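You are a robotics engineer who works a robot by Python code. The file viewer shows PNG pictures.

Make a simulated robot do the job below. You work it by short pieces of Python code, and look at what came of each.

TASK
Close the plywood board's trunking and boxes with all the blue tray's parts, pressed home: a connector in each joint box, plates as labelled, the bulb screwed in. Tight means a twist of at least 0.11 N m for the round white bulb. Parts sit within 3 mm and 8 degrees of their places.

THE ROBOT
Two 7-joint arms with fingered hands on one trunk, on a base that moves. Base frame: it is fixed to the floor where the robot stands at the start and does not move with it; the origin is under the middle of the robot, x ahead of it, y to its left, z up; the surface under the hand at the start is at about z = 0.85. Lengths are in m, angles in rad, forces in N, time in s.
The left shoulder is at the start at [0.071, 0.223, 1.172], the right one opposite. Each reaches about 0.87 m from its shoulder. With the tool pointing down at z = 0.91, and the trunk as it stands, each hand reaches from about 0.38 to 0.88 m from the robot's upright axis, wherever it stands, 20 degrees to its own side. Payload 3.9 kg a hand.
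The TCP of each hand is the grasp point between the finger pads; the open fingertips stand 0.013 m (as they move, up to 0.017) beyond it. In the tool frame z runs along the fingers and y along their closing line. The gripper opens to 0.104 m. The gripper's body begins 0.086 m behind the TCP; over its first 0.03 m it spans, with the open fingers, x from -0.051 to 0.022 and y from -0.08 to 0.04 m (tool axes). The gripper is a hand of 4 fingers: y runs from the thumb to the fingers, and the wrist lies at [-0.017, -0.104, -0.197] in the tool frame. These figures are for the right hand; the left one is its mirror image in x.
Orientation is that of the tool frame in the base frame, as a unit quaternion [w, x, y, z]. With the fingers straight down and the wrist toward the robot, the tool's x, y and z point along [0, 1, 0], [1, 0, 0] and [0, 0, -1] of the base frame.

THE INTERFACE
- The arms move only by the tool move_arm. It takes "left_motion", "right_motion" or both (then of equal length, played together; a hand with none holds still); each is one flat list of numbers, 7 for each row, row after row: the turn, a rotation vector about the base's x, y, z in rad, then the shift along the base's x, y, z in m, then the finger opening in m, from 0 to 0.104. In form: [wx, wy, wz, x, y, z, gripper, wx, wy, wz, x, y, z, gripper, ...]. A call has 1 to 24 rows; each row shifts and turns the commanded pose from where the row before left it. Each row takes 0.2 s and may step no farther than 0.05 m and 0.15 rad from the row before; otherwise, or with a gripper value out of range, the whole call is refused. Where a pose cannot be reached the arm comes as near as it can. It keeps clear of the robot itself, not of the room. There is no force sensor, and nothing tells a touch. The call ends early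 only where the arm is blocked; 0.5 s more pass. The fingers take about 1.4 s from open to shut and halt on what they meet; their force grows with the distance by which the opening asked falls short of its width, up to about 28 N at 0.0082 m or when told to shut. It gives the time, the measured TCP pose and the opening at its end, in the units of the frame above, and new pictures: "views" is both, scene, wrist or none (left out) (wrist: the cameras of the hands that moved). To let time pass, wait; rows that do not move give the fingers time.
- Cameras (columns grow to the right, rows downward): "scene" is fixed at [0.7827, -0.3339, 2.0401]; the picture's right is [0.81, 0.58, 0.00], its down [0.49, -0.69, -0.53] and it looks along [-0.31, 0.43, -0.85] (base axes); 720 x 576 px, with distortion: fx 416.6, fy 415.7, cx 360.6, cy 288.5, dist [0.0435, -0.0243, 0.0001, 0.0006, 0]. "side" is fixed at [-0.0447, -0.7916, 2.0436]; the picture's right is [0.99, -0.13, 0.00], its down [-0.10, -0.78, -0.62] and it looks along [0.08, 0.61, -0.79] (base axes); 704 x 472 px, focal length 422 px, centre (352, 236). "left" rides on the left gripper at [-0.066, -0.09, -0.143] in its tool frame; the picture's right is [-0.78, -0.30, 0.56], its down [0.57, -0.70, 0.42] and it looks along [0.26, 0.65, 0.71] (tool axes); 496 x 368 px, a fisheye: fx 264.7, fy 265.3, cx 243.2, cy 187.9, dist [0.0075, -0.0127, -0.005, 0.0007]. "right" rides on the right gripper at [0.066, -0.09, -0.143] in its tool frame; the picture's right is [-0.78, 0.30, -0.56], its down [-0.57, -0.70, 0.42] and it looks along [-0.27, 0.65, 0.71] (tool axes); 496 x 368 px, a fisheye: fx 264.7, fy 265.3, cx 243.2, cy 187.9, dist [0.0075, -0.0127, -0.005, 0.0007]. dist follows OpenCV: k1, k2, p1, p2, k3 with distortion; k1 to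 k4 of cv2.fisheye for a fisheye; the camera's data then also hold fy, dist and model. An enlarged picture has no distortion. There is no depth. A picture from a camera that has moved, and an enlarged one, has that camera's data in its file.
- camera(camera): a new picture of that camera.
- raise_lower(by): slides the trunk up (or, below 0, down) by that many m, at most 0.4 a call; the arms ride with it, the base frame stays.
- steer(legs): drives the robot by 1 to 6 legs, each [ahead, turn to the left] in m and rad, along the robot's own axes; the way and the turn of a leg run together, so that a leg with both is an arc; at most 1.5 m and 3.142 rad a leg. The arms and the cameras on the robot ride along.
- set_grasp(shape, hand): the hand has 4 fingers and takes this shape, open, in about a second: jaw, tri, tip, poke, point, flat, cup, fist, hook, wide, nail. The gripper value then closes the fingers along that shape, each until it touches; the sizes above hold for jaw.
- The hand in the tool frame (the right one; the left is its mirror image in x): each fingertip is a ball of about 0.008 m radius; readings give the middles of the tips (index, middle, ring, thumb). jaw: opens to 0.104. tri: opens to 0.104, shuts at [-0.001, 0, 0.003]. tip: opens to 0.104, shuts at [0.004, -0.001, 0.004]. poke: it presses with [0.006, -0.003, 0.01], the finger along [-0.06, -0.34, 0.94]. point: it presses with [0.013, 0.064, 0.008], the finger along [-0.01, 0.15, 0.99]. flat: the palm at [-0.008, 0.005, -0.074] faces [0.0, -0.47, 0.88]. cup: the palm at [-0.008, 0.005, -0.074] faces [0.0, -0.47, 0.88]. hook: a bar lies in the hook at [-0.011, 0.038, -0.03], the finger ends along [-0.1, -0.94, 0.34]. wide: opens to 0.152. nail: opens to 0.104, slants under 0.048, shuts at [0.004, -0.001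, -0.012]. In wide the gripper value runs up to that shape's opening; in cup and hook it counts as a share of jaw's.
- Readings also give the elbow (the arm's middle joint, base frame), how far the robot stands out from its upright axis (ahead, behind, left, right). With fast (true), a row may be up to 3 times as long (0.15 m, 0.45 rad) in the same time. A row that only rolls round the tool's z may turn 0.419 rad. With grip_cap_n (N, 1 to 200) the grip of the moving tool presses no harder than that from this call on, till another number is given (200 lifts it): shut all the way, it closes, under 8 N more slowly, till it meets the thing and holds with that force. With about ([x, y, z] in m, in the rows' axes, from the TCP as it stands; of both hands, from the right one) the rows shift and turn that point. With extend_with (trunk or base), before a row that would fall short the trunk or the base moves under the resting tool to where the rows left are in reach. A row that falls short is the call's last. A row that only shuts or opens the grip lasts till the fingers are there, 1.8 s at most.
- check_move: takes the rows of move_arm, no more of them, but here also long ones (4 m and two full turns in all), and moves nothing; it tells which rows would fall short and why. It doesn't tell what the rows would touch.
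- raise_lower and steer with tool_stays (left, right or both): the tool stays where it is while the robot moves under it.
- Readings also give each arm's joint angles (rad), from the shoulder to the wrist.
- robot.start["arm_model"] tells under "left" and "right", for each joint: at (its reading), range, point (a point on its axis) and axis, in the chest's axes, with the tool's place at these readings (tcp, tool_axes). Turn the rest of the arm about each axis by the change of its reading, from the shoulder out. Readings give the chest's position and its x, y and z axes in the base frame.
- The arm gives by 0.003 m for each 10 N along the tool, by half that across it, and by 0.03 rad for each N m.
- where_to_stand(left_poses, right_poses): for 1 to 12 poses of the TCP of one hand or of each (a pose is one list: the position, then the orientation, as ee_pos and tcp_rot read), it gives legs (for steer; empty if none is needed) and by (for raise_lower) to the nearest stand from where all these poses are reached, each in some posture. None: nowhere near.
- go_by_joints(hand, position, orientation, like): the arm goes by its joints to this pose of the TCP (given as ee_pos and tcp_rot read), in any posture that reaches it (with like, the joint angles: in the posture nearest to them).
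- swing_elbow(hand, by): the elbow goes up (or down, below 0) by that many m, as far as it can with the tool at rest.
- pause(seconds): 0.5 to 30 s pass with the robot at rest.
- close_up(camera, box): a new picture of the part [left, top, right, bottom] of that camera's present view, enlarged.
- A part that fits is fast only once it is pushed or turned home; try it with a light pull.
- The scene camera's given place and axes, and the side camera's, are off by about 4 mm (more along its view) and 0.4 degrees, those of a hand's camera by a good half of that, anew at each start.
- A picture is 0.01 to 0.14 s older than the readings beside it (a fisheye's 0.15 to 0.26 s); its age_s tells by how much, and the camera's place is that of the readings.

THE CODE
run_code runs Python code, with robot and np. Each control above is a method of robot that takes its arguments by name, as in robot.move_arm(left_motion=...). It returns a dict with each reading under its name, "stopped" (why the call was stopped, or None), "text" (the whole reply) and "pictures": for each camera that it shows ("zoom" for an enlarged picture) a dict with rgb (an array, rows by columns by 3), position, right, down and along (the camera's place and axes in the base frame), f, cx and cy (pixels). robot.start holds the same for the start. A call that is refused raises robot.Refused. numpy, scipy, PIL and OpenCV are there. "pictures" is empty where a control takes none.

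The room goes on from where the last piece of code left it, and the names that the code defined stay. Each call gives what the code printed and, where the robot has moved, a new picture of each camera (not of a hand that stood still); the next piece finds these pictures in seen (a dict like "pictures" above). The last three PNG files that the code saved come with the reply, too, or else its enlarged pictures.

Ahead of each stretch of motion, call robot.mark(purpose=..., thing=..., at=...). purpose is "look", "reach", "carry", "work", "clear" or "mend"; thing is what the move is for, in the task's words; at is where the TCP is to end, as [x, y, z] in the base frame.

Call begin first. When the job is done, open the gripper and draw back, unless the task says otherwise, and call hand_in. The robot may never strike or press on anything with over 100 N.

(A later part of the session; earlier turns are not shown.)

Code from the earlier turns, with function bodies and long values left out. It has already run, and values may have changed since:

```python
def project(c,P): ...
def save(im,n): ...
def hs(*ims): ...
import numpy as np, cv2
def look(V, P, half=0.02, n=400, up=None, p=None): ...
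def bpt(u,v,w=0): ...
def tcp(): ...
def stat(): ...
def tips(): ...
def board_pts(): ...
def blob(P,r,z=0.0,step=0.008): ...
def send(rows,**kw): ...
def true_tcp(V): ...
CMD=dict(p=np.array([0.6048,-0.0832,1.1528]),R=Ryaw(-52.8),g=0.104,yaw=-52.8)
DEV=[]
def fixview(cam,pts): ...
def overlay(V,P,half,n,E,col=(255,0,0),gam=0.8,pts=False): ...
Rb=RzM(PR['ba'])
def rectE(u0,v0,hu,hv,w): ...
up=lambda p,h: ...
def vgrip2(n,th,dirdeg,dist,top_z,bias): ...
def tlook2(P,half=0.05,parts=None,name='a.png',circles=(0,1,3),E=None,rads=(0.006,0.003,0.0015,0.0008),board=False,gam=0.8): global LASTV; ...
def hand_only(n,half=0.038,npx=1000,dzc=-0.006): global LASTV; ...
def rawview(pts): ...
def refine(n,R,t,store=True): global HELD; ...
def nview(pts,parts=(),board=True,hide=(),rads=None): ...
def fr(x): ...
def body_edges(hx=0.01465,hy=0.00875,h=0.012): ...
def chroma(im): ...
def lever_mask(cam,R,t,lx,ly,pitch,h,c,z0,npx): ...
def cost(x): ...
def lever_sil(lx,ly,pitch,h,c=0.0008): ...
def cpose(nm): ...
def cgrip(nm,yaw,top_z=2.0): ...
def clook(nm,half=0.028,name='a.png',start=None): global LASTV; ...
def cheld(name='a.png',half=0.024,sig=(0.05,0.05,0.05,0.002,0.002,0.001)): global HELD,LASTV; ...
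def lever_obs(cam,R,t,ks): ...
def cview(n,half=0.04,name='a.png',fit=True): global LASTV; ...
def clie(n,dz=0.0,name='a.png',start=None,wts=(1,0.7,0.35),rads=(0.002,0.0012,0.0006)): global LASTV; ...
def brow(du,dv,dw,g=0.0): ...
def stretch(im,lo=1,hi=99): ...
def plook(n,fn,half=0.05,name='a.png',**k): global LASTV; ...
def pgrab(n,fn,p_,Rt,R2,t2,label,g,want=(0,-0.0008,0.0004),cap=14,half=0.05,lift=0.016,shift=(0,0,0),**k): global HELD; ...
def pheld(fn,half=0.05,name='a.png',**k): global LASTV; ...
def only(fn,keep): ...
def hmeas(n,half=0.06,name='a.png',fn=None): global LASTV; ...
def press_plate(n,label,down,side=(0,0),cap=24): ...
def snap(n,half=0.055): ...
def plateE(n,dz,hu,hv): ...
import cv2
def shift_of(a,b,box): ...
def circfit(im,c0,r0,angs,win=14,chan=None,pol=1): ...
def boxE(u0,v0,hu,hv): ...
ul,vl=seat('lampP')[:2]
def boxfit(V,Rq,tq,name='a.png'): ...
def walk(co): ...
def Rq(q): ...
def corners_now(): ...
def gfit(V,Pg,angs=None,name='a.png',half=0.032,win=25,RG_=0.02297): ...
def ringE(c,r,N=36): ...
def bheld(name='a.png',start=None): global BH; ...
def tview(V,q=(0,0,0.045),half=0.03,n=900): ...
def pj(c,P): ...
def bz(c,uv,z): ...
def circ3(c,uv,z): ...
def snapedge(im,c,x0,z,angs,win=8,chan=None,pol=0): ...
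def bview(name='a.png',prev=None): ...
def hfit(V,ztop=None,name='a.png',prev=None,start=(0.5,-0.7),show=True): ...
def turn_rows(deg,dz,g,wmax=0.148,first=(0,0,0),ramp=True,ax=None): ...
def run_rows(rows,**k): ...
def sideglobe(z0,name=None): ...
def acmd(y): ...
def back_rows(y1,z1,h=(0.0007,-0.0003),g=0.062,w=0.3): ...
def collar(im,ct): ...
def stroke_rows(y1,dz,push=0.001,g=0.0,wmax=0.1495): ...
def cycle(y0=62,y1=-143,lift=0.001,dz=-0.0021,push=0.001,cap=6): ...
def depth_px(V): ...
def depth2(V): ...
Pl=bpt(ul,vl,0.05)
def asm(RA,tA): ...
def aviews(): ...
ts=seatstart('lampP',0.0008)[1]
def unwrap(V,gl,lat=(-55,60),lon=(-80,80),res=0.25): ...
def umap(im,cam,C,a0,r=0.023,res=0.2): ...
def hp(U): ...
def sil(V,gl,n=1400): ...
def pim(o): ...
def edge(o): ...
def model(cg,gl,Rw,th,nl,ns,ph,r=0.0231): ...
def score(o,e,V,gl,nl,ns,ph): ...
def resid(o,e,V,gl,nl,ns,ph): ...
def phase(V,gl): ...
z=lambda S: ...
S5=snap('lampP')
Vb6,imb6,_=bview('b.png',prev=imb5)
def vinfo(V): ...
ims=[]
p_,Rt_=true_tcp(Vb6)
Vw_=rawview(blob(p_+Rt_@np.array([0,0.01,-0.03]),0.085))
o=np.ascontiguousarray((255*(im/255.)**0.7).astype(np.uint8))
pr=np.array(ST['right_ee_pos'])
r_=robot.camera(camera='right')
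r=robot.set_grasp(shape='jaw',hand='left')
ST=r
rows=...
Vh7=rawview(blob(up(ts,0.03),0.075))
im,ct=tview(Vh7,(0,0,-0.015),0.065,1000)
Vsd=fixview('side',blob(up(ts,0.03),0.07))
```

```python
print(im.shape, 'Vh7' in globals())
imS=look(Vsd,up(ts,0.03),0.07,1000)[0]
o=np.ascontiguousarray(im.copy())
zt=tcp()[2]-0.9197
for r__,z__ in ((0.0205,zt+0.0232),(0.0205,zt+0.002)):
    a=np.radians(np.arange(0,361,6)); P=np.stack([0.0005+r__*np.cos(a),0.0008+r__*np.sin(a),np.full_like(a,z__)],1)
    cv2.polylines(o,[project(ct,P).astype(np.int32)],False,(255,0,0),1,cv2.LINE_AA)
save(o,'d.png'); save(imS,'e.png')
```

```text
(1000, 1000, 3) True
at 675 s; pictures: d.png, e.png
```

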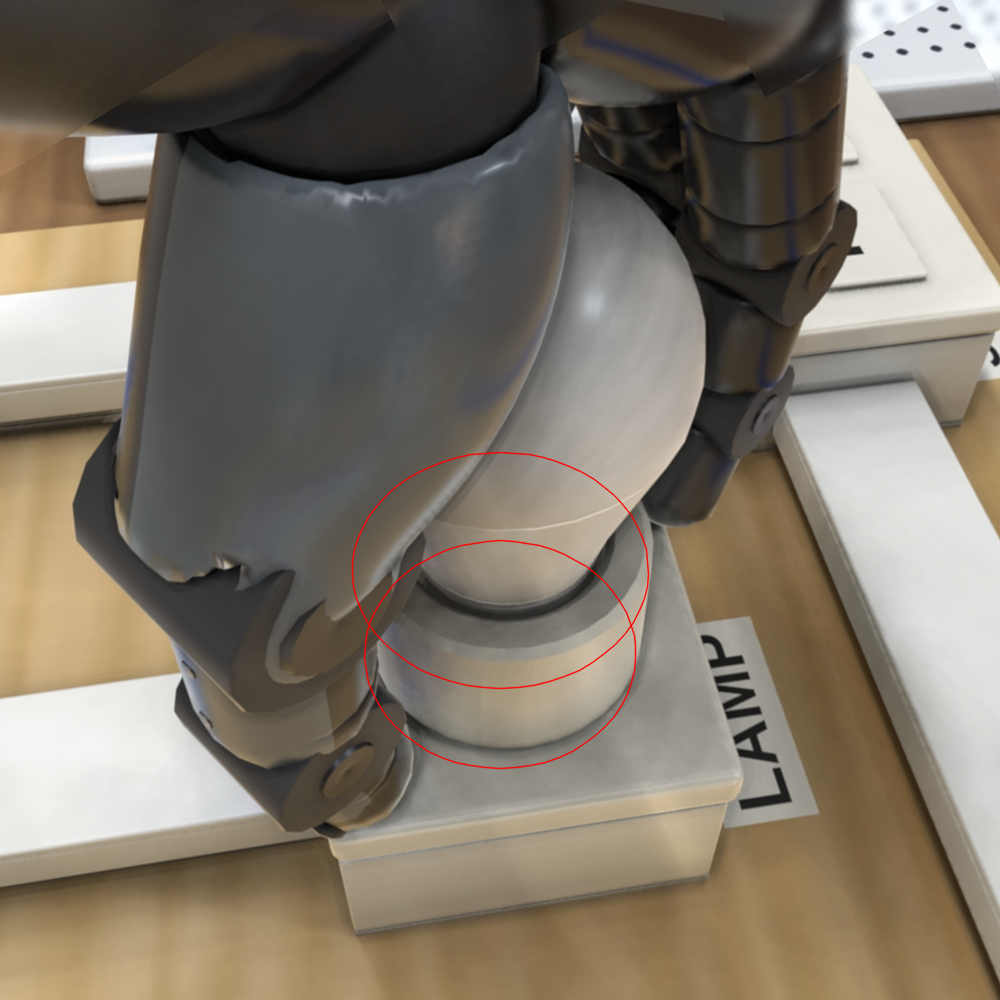

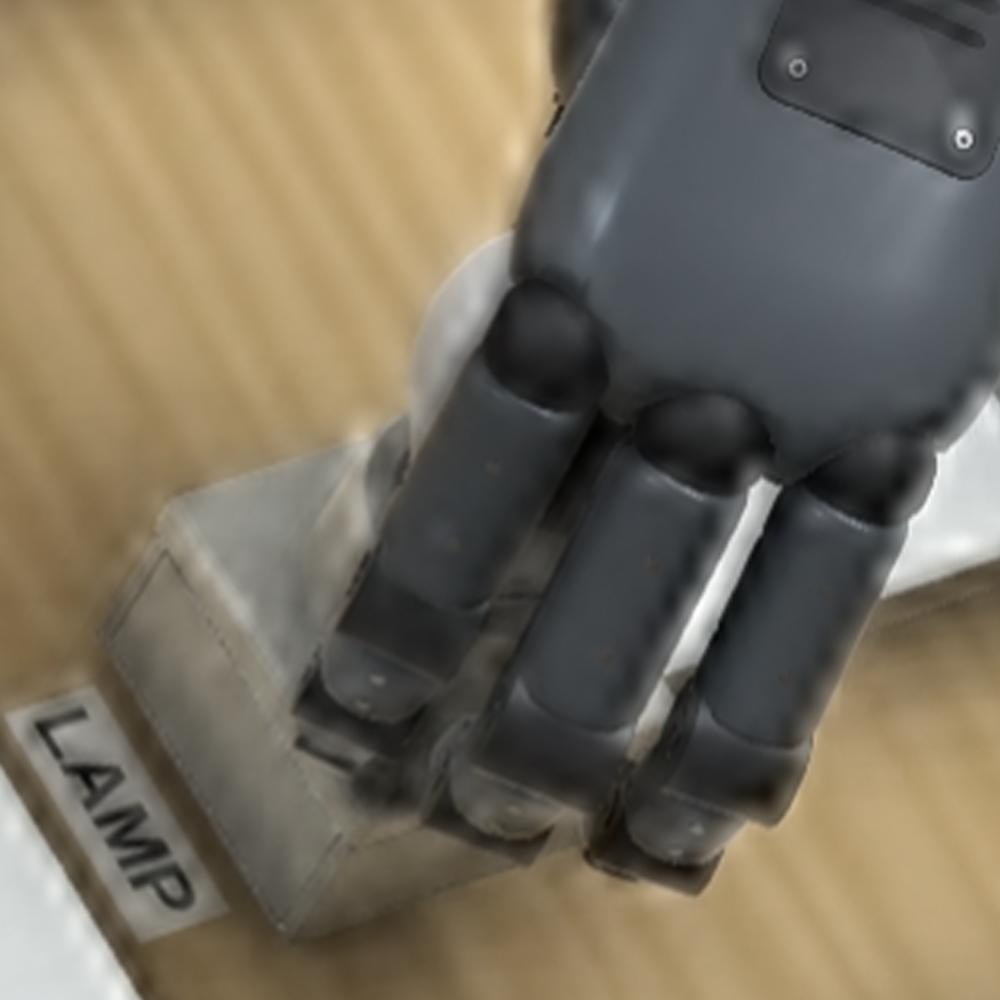

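```python
V=nview(np.concatenate([blob(Pl,0.08),board_pts()]),hide=('lampP',),rads=(0.006,0.004,0.003,0.0015,0.0008))
p,Rt=true_tcp(V); print('true tcp',np.round(p*1000,1),'holder axis in tool',np.round(Rt.T@(bpt(ul,vl,0.03184)-p)*1000,1),'tilt',np.round(Rt[:,2],4))
try: E=plateE('lampP',0.0,0.0294,0.0294)+rectE(ul,vl,0.0289,0.0289,0.0)
except Exception as e: print(e)
a=np.radians(np.arange(0,361,10))
for w in (0.03184,0.03184+0.0212):
    P=[bpt(ul+0.0205*np.cos(x),vl+0.0205*np.sin(x),w) for x in a]; E+=[np.array([P[i],P[i+1]]) for i in range(len(P)-1)]
save(overlay(V,up(ts,0.008),0.055,1200,E),'d.png')
```

```text
L244 61 med 0.134 d [ 0.65 -4.5  -0.35  4.63 -0.63 -0.63]
L244 seen-cmd [-2.43  3.58 -1.88] rot [-4.2 -0.2  1.8]
true tcp [ 699.4 -194.5  915.3] holder axis in tool [ 0.4  0.6 19.7] tilt [ 0.0062 -0.0045 -1.    ]
at 675 s; pictures: d.png
```

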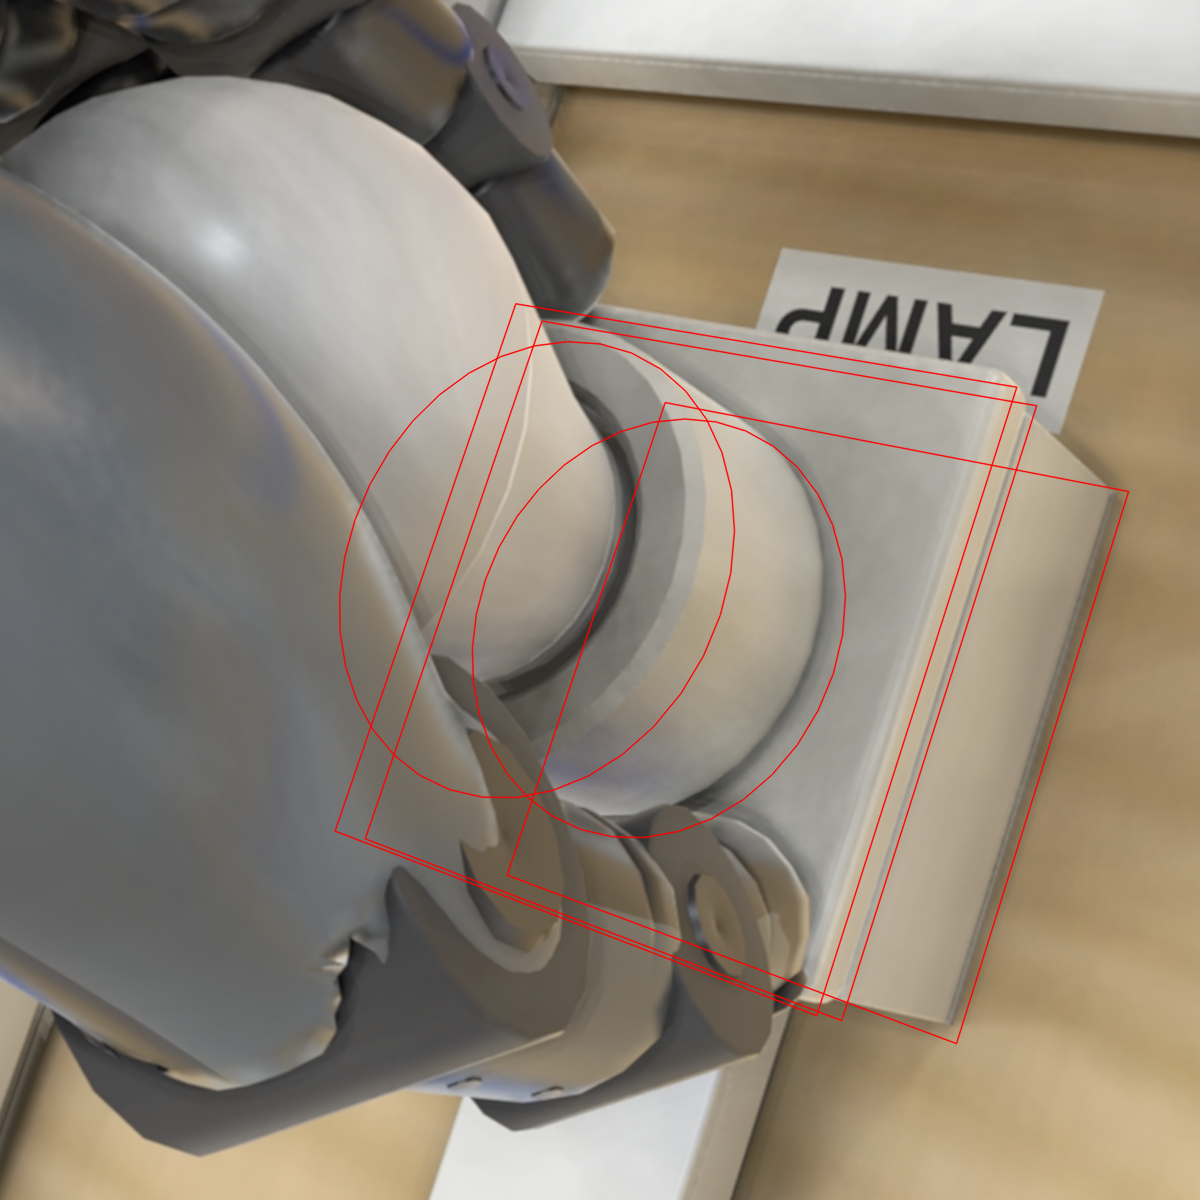

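```python
send([[0,0,0,0,-0.0008,-0.001,0.0]]+[[0,0,0,0,0,0,0.0]]*5,grip_cap_n=14); stat(); tips(); print(np.round(DEV[-1]*1000,1))
Vh8=rawview(blob(up(ts,0.03),0.075)); im8,ct=tview(Vh8,(0,0,-0.015),0.065,900); im7,_=tview(Vh7,(0,0,-0.015),0.065,900)
save(hs(im7,im8),'d.png')
S7=snap('lampP'); save(hs(z(S5),z(S7)),'e.png')
```

```text
t 677.0 tcp [ 699.4 -193.9  916.7] yaw -127.70 tilt [-0.   -0.36] gap 31.2 q [ 1.06  1.52 -1.3   1.42  2.4  -1.11 -1.44] elbow [0.55 0.11 1.24] chest z 1.204
tips [[-8.7, 23.0, 3.9], [10.7, 22.6, 4.0], [30.9, 18.7, -0.2], [0.0, -25.1, 3.0]]
[-2.4  4.9  0.5]
at 677 s; pictures: scene, left, side, d.png, e.png
```

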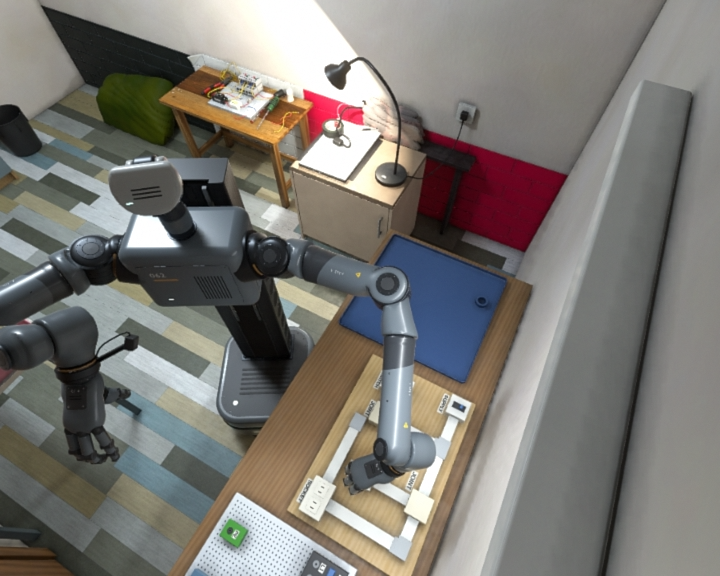

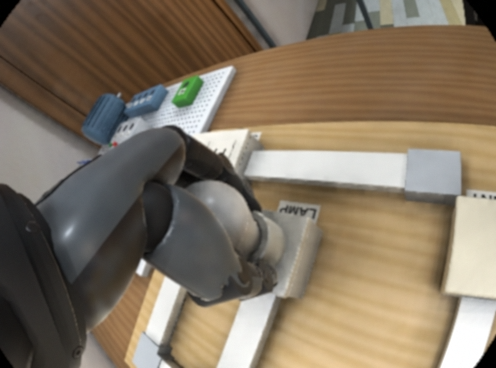

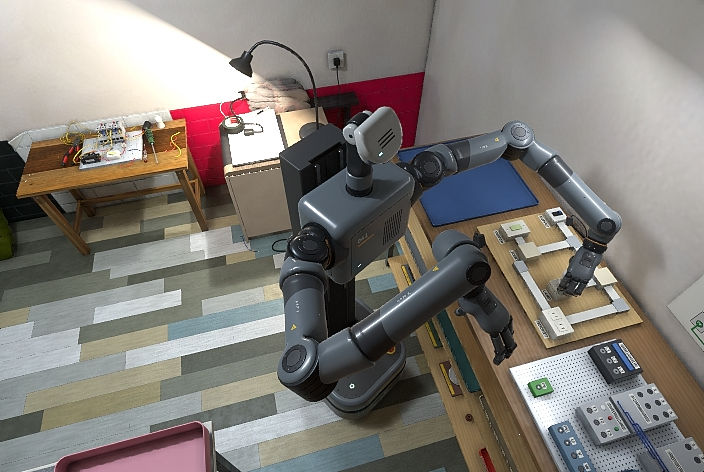

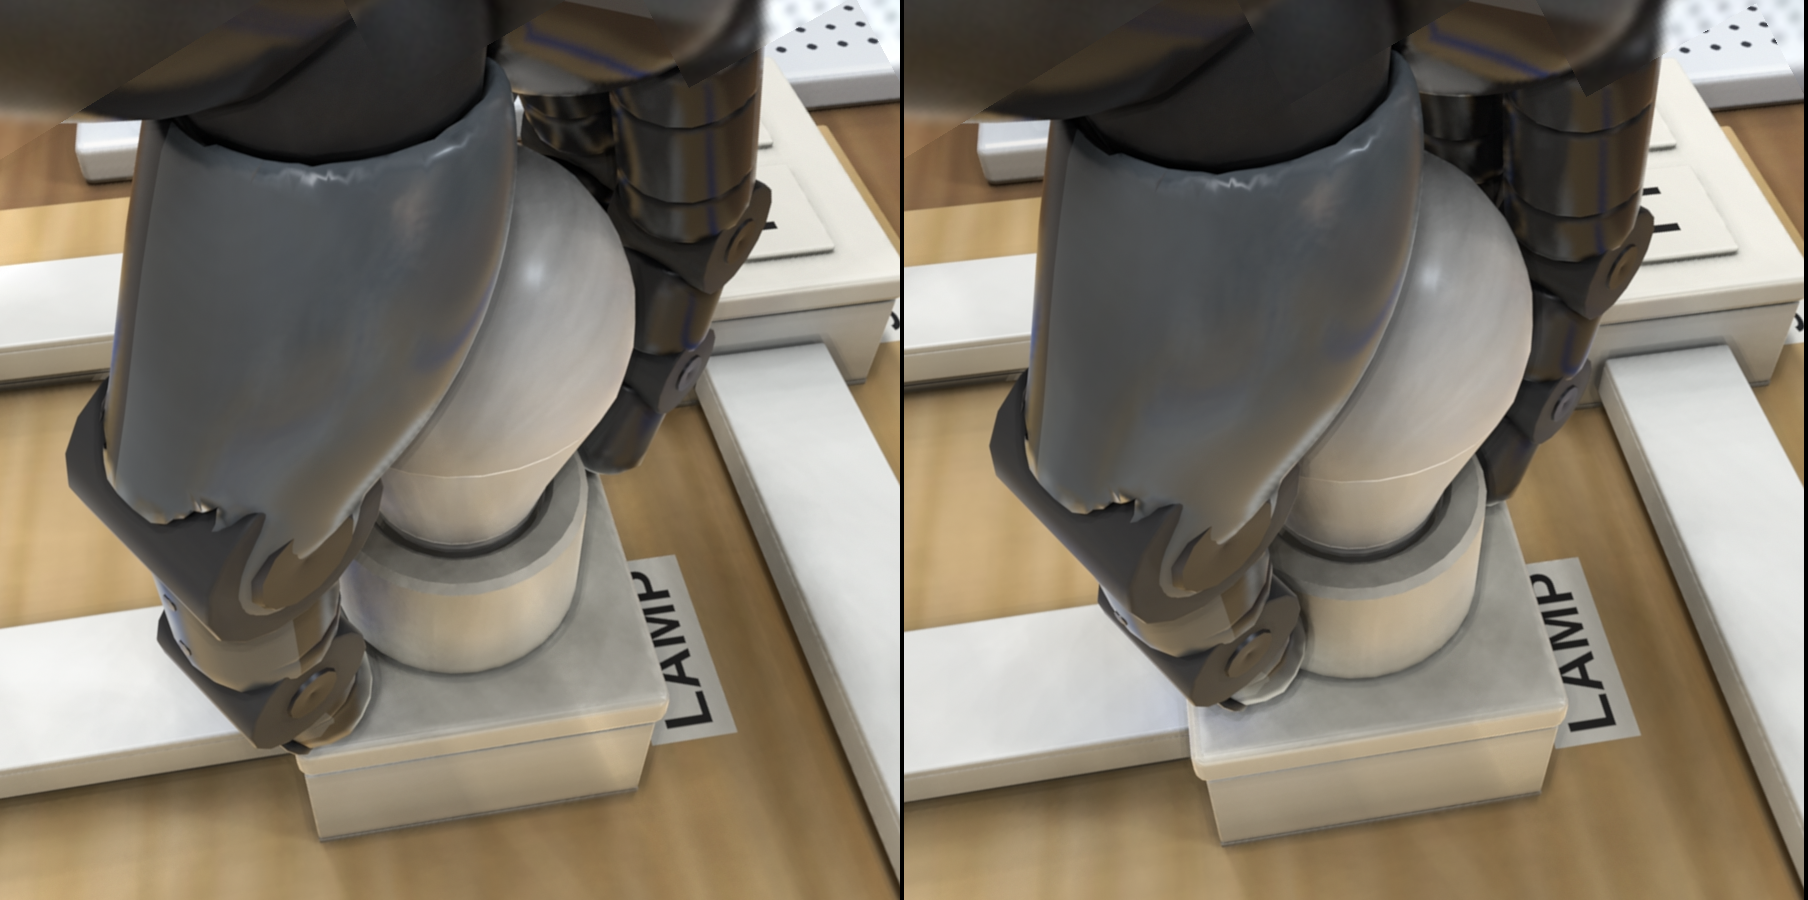

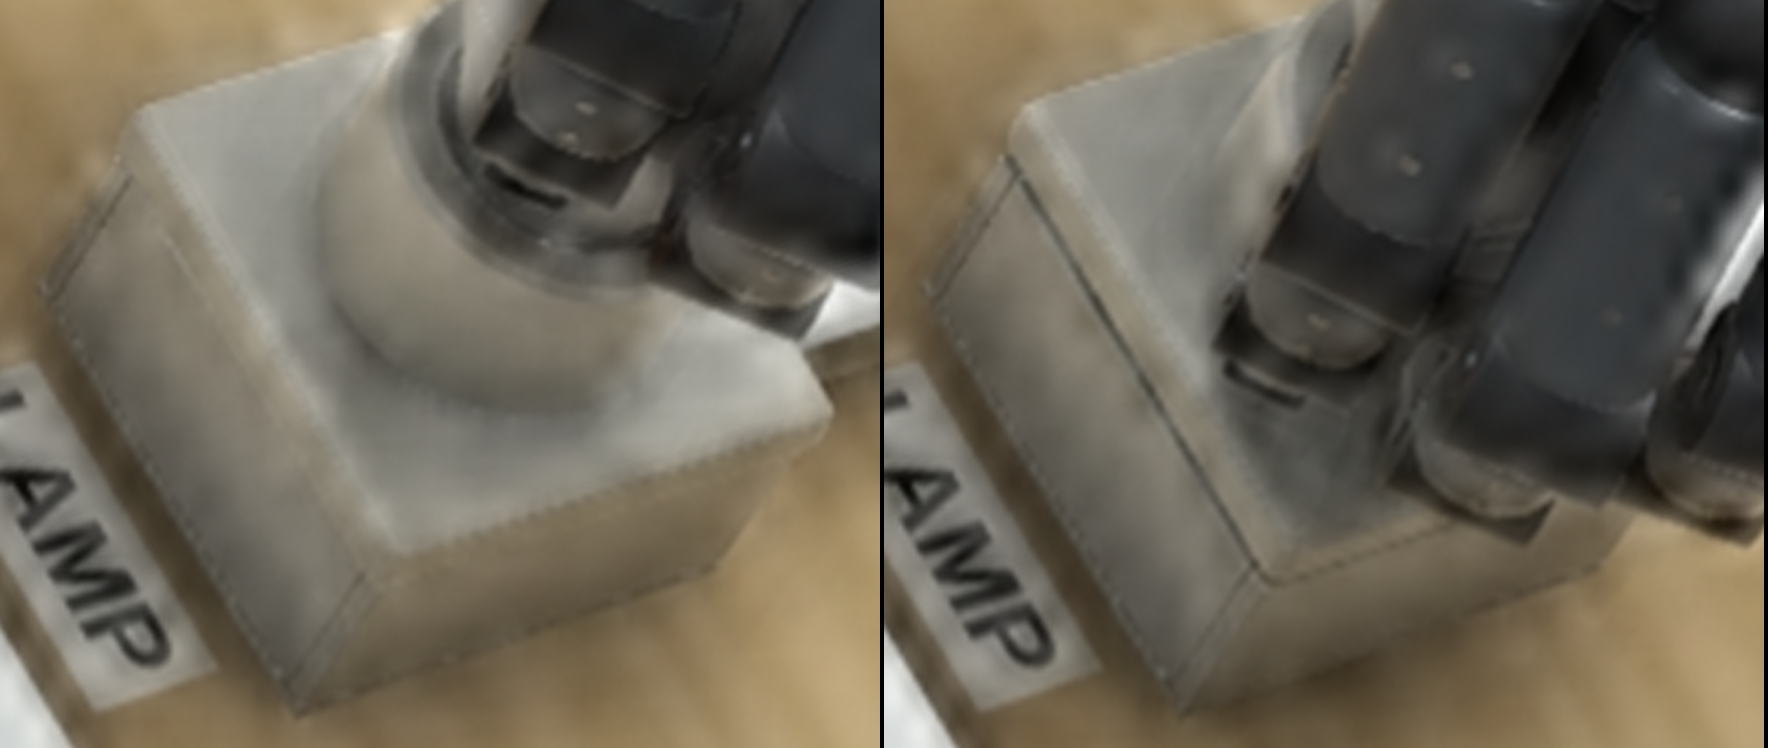

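```python
sd=Rb.T@np.array([0.0,1.2,0.0])
gv=press_plate('lampP','lamp plate',13.5,side=(sd[0],sd[1]),cap=26); print(np.round(DEV[-1]*1000,1))
S8=snap('lampP'); save(hs(z(S5),z(S8)),'e.png')
Vh9=rawview(blob(up(ts,0.03),0.075)); im9,ct=tview(Vh9,(0,0,-0.015),0.065,900); save(hs(im8,im9),'d.png')
print(shift_of(S5[1],S8[1],(50,160,160,380)))
```

```text
t 678.7 tcp [ 698.7 -195.6  912.2] yaw -127.56 tilt [-0.58 -0.65] gap 26.9 q [ 1.11  1.52 -1.38  1.42  2.44 -1.09 -1.47] elbow [0.55 0.11 1.24] chest z 1.203
tips [[-8.7, 23.0, 3.9], [10.7, 22.5, 4.0], [31.7, 15.2, -0.1], [1.0, -24.8, 3.3]]
give 9.5
[-3.1  2.   9.5]
(array([-0.38,  0.05], dtype=float32), 0.953)
at 679 s; pictures: scene, left, side, e.png, d.png
```

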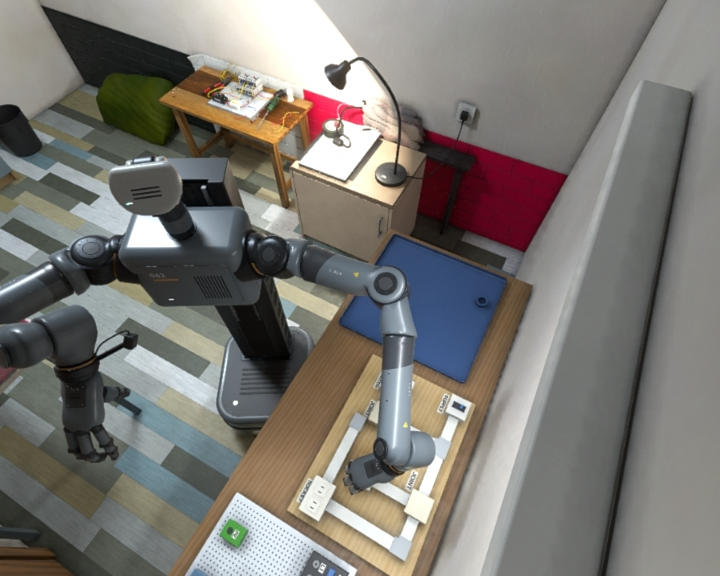

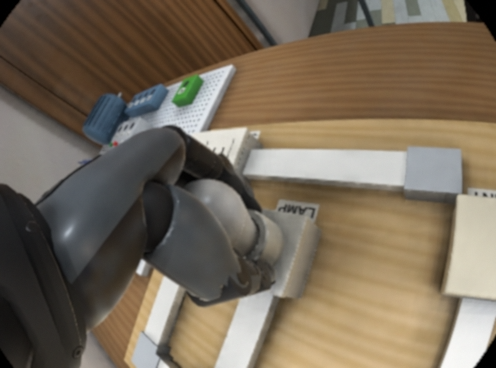

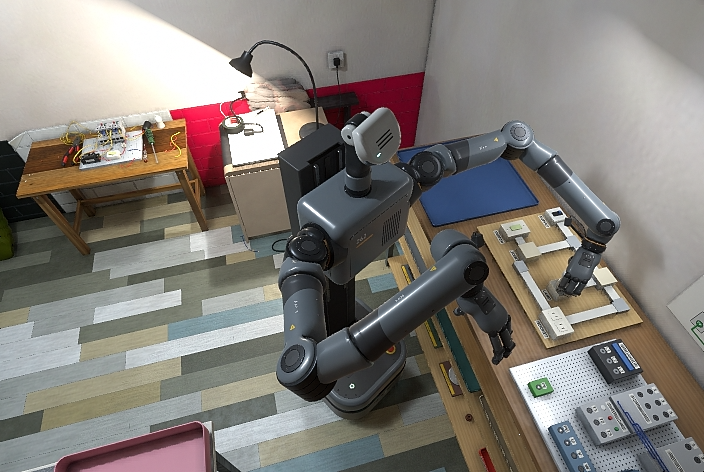

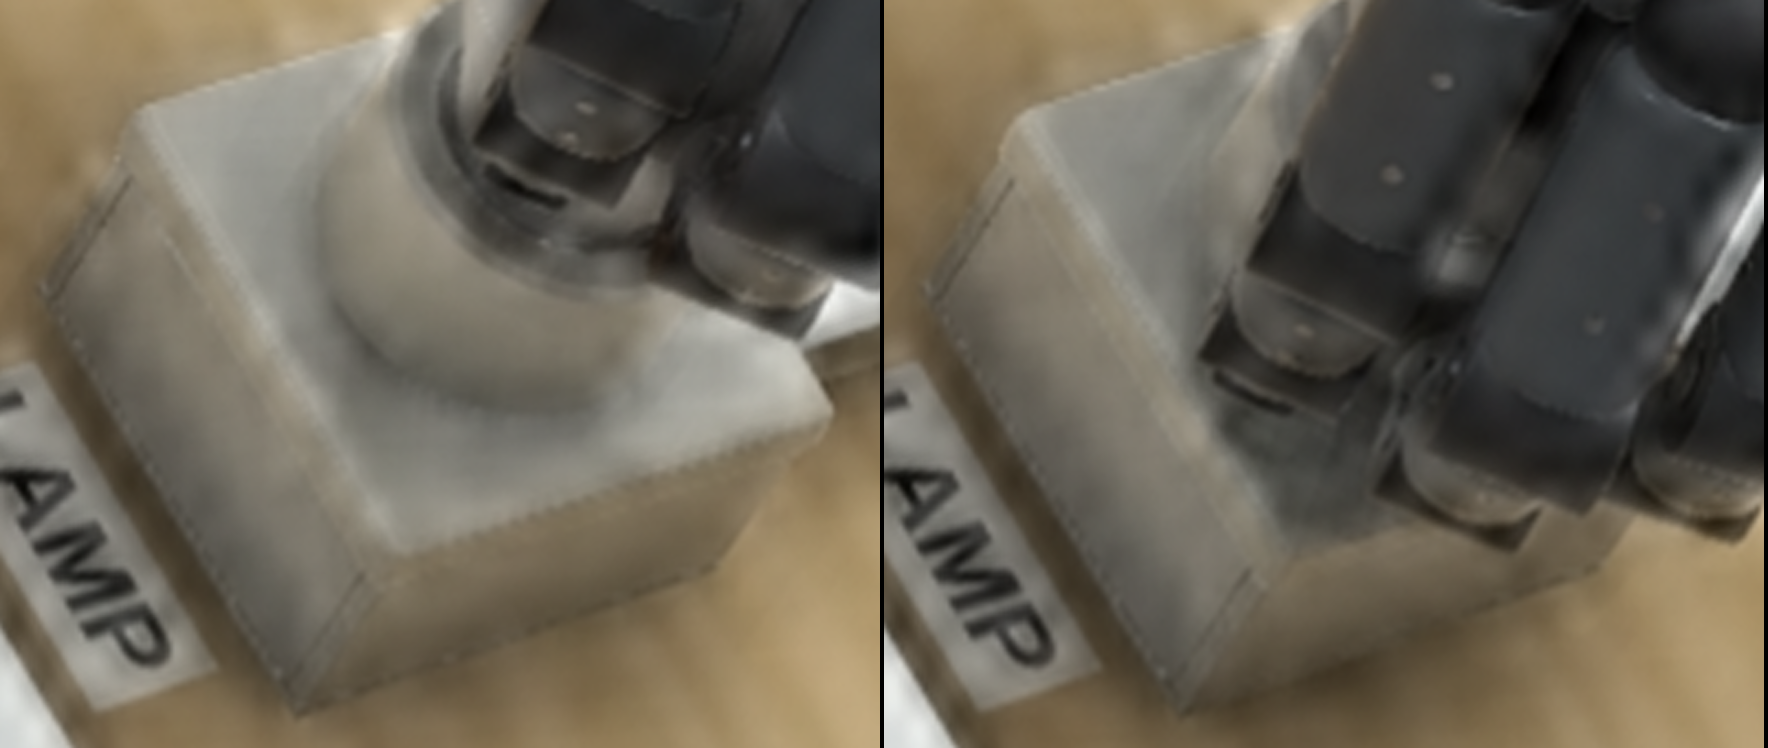

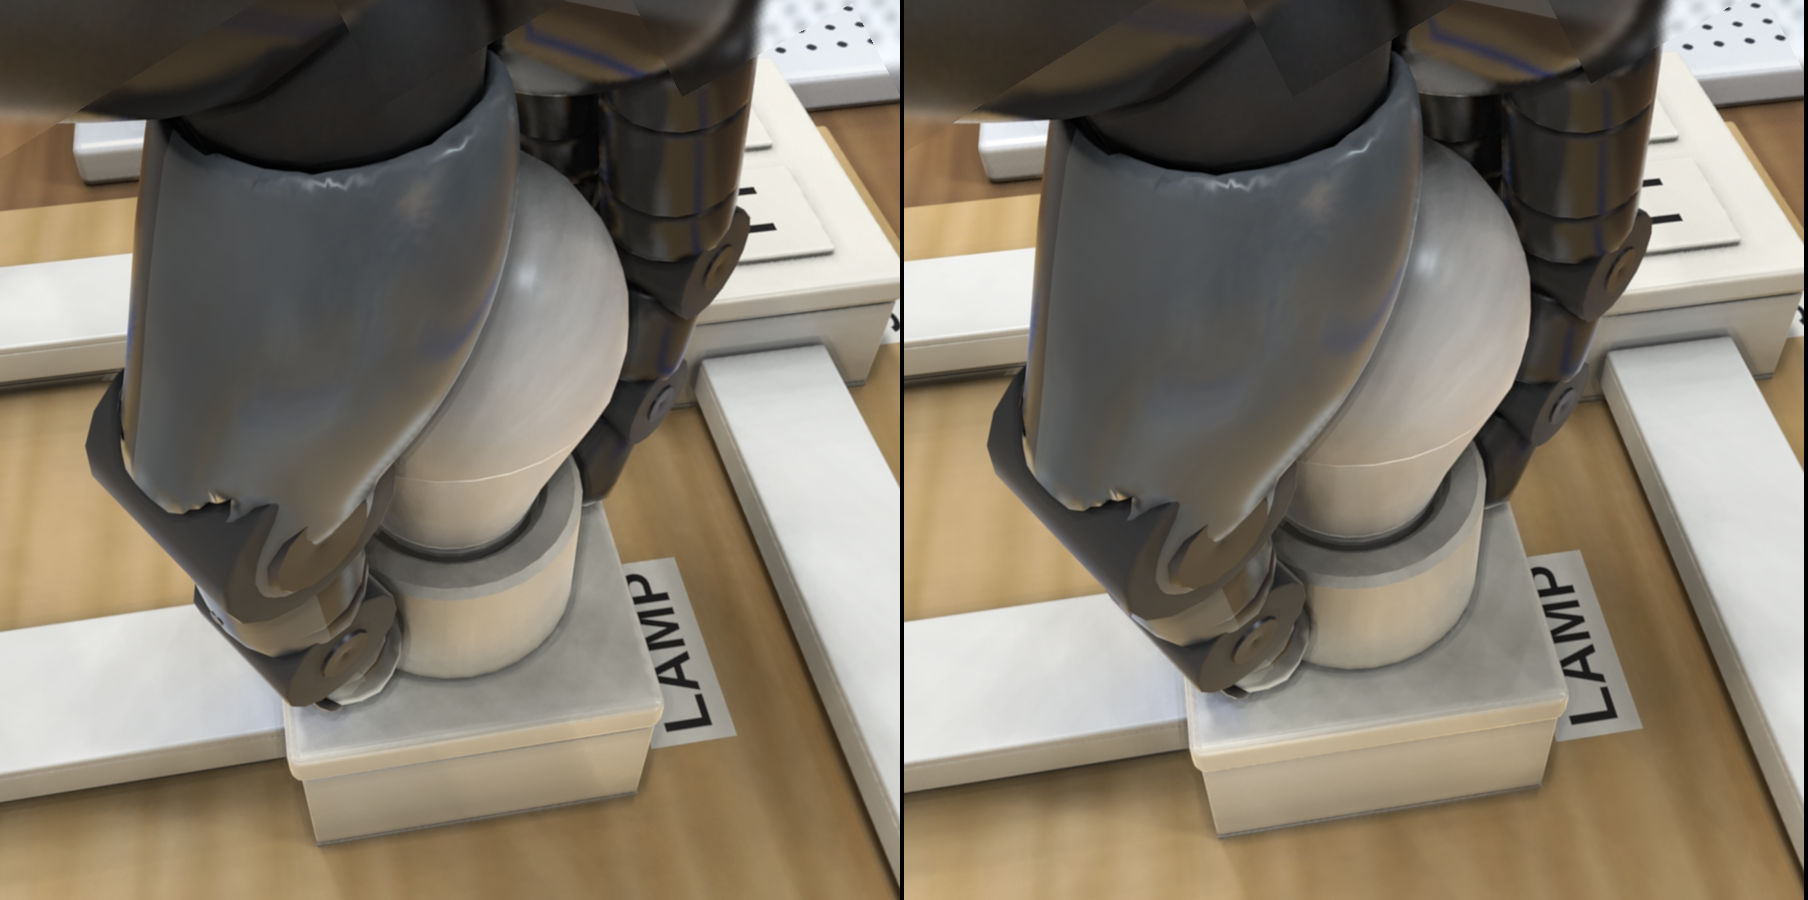

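```python
send([[0,0,0,0,0,-0.002,0.0]]+[[0,0,0,0,0,0,0.0]]*2,grip_cap_n=26); stat(); print(np.round(DEV[-1]*1000,1))
robot.mark(purpose='work',thing='lamp plate, tried with a light pull',at=[0.6995,-0.1953,0.9155])
send([[0,0,0,0,0,0.006,0.0],[0,0,0,0,0,0.006,0.0],[0,0,0,0,0,0.0035,0.0],[0,0,0,0,0,0.002,0.0]]+[[0,0,0,0,0,0,0.0]]*3,grip_cap_n=18); stat(); tips(); print(np.round(DEV[-1]*1000,1))
S9=snap('lampP'); save(hs(z(S8),z(S9)),'e.png'); print(shift_of(S8[1],S9[1],(50,160,160,380)))
Vh10=rawview(blob(up(ts,0.03),0.075)); im10,ct=tview(Vh10,(0,0,-0.015),0.065,900); save(hs(im9,im10),'d.png')
```

```text
t 679.4 tcp [ 698.7 -195.6  911.9] yaw -127.56 tilt [-0.62 -0.76] gap 26.9 q [ 1.11  1.52 -1.37  1.41  2.44 -1.09 -1.47] elbow [0.55 0.11 1.24] chest z 1.203
[-3.1  2.  11.2]
t 680.9 tcp [ 698.7 -195.5  915. ] yaw -127.67 tilt [-0.25 -0.03] gap 27.0 q [ 1.11  1.52 -1.37  1.43  2.44 -1.1  -1.45] elbow [0.55 0.11 1.24] chest z 1.203
tips [[-9.0, 22.7, 3.6], [10.5, 22.4, 4.0], [31.7, 15.2, -0.1], [0.8, -23.0, 4.3]]
[-3.1  2.1 -3.2]
(array([ 0.02, -0.  ], dtype=float32), 0.994)
at 681 s; pictures: scene, right, side, e.png, d.png
```

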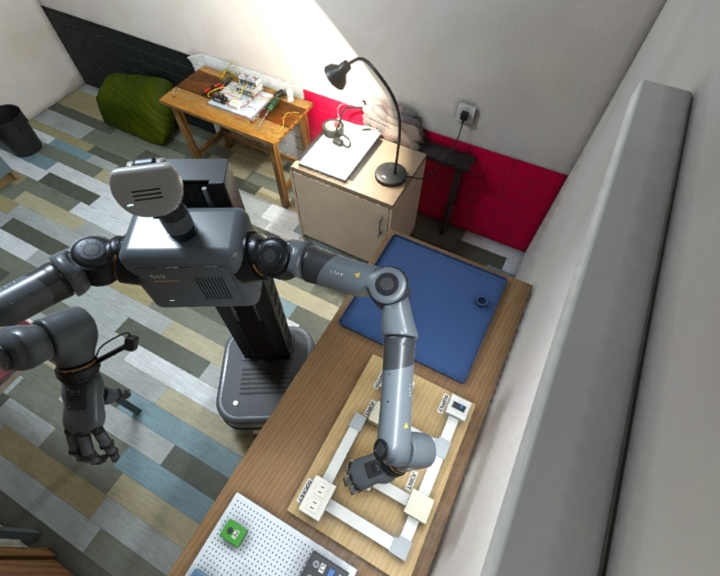

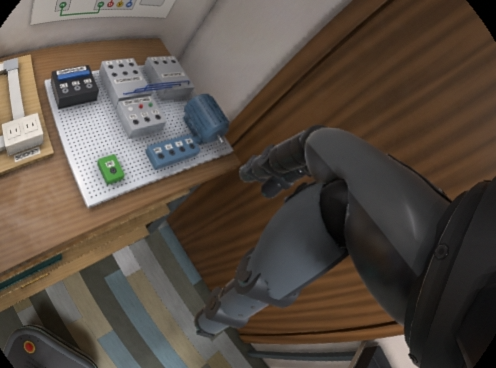

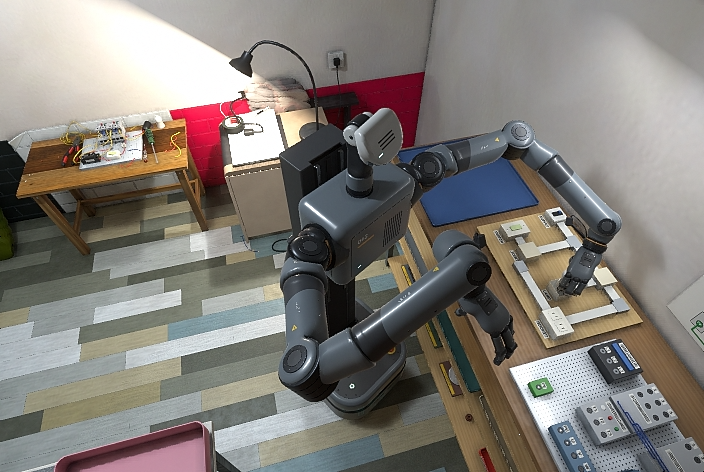

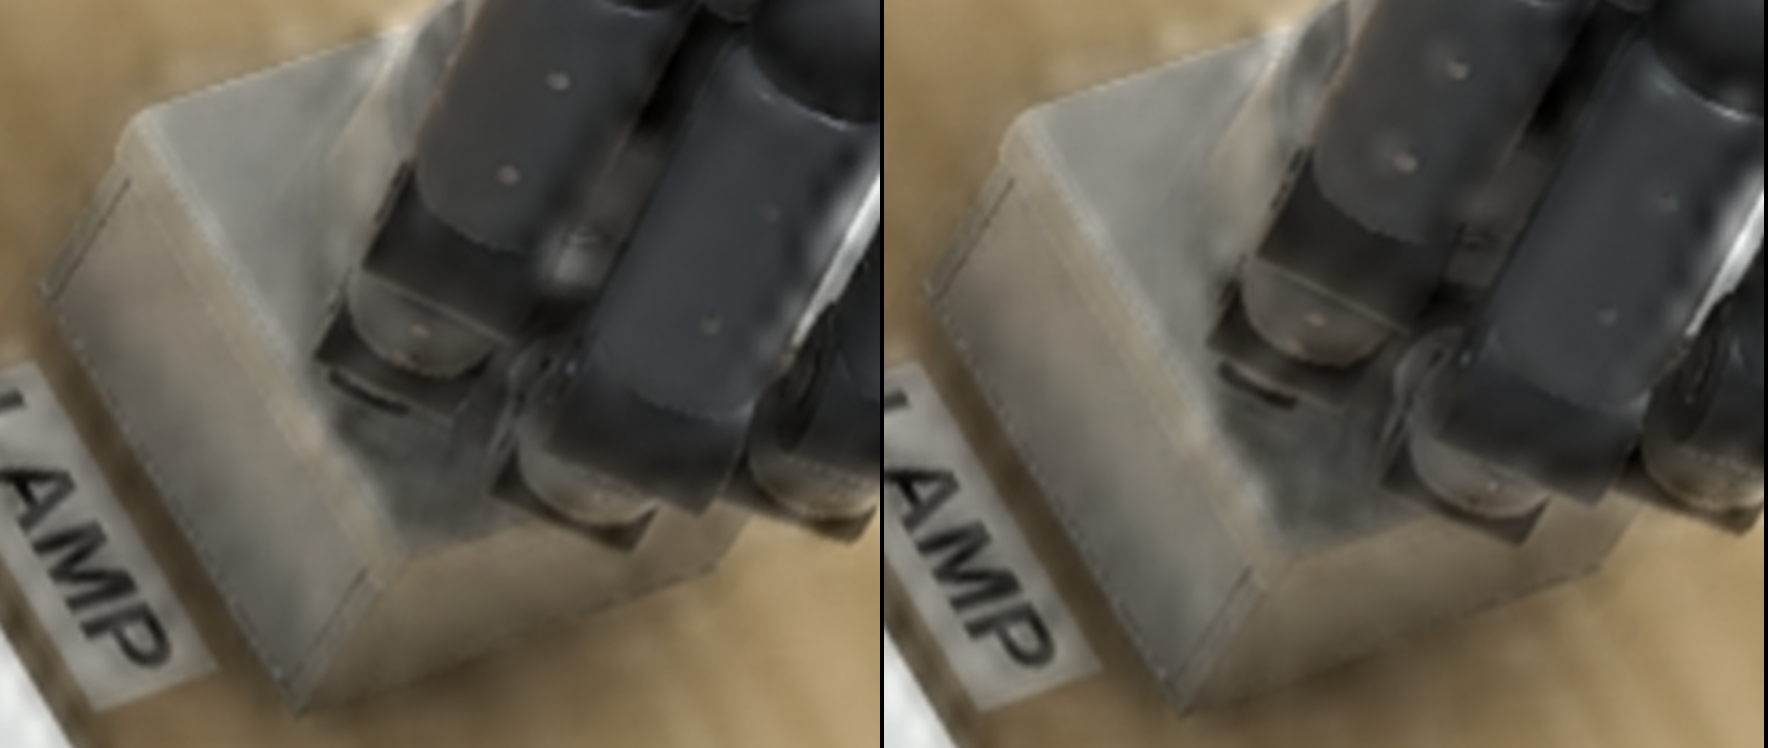

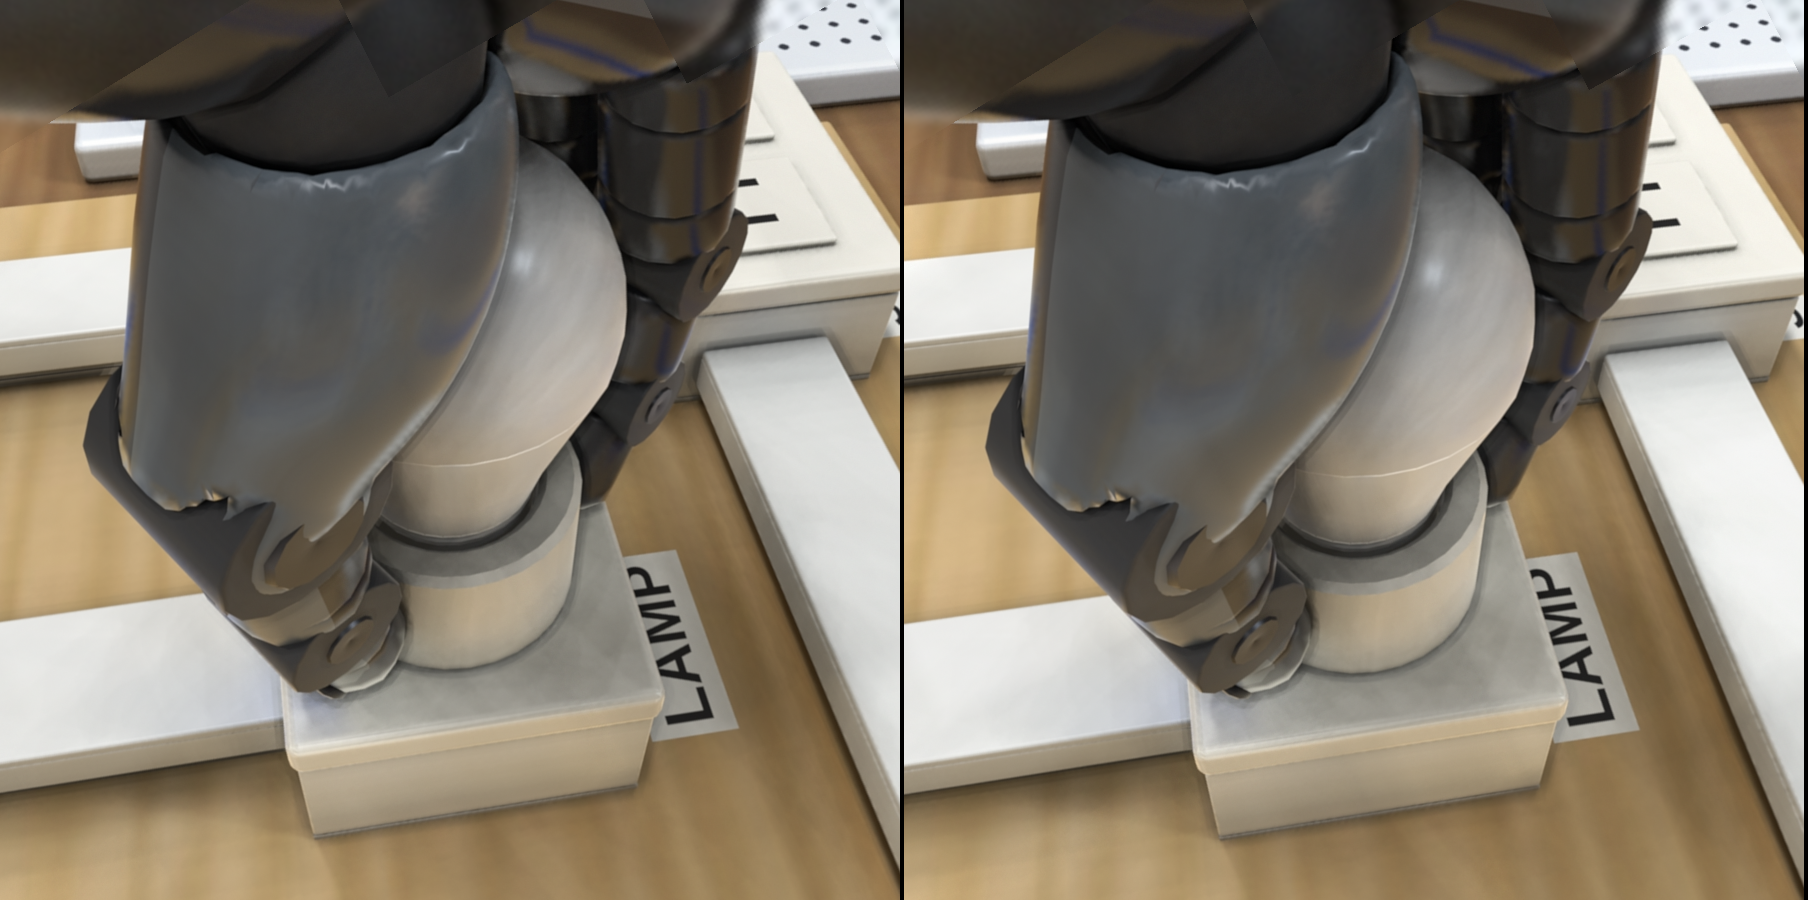

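```python
def face(V,side,res=0.06,wtop=0.036):
    """picture of one side face of the lamp box, rectified; side = outward normal in (u,v)"""
    im,cam=look(V,bpt(ul,vl,0.02),0.06,1500)
    n=np.array(side,float); t=np.array([-n[1],n[0]])
    s=np.arange(-36,36,res)/1000; w=np.arange(wtop*1000,-5,-res)/1000
    S_,W_=np.meshgrid(s,w); o=bpt(ul,vl,0)
    P=o+(S_[...,None]*(Rb[:,:2]@t))+(Rb[:,:2]@n)*0.029+W_[...,None]*Rb[:,2]
    uv=project(cam,P.reshape(-1,3)).reshape(S_.shape+(2,)).astype(np.float32)
    return cv2.remap(im,uv[...,0],uv[...,1],cv2.INTER_CUBIC), Rb.T@(cam['position']-o)
ims=[]
for k in ['V4','V6','Vh','Vh7','Vh9','Vh10']:
    V=globals()[k]; c=Rb.T@(V['tiles'][0]['position']-bpt(ul,vl,0)); sd_=(np.sign(c[0]),0) if abs(c[0])>abs(c[1]) else (0,np.sign(c[1]))
    f,_=face(V,sd_,res=0.08); f=np.ascontiguousarray(f); cv2.putText(f,k,(8,30),0,1,(255,0,0),2); ims.append(f); print(k,np.round(c*1000),sd_)
save(np.vstack([hs(ims[0],ims[1]),hs(ims[2],ims[3]),hs(ims[4],ims[5])]),'d.png')
```

```text
V4 [ 60.  94. 243.] (0, np.float64(1.0))
V6 [ 60.  93. 243.] (0, np.float64(1.0))
Vh [ 19. 107. 241.] (0, np.float64(1.0))
Vh7 [ 19. 107. 196.] (0, np.float64(1.0))
Vh9 [ 19. 108. 182.] (0, np.float64(1.0))
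Vh10 [ 19. 108. 197.] (0, np.float64(1.0))
at 681 s; pictures: d.png
```

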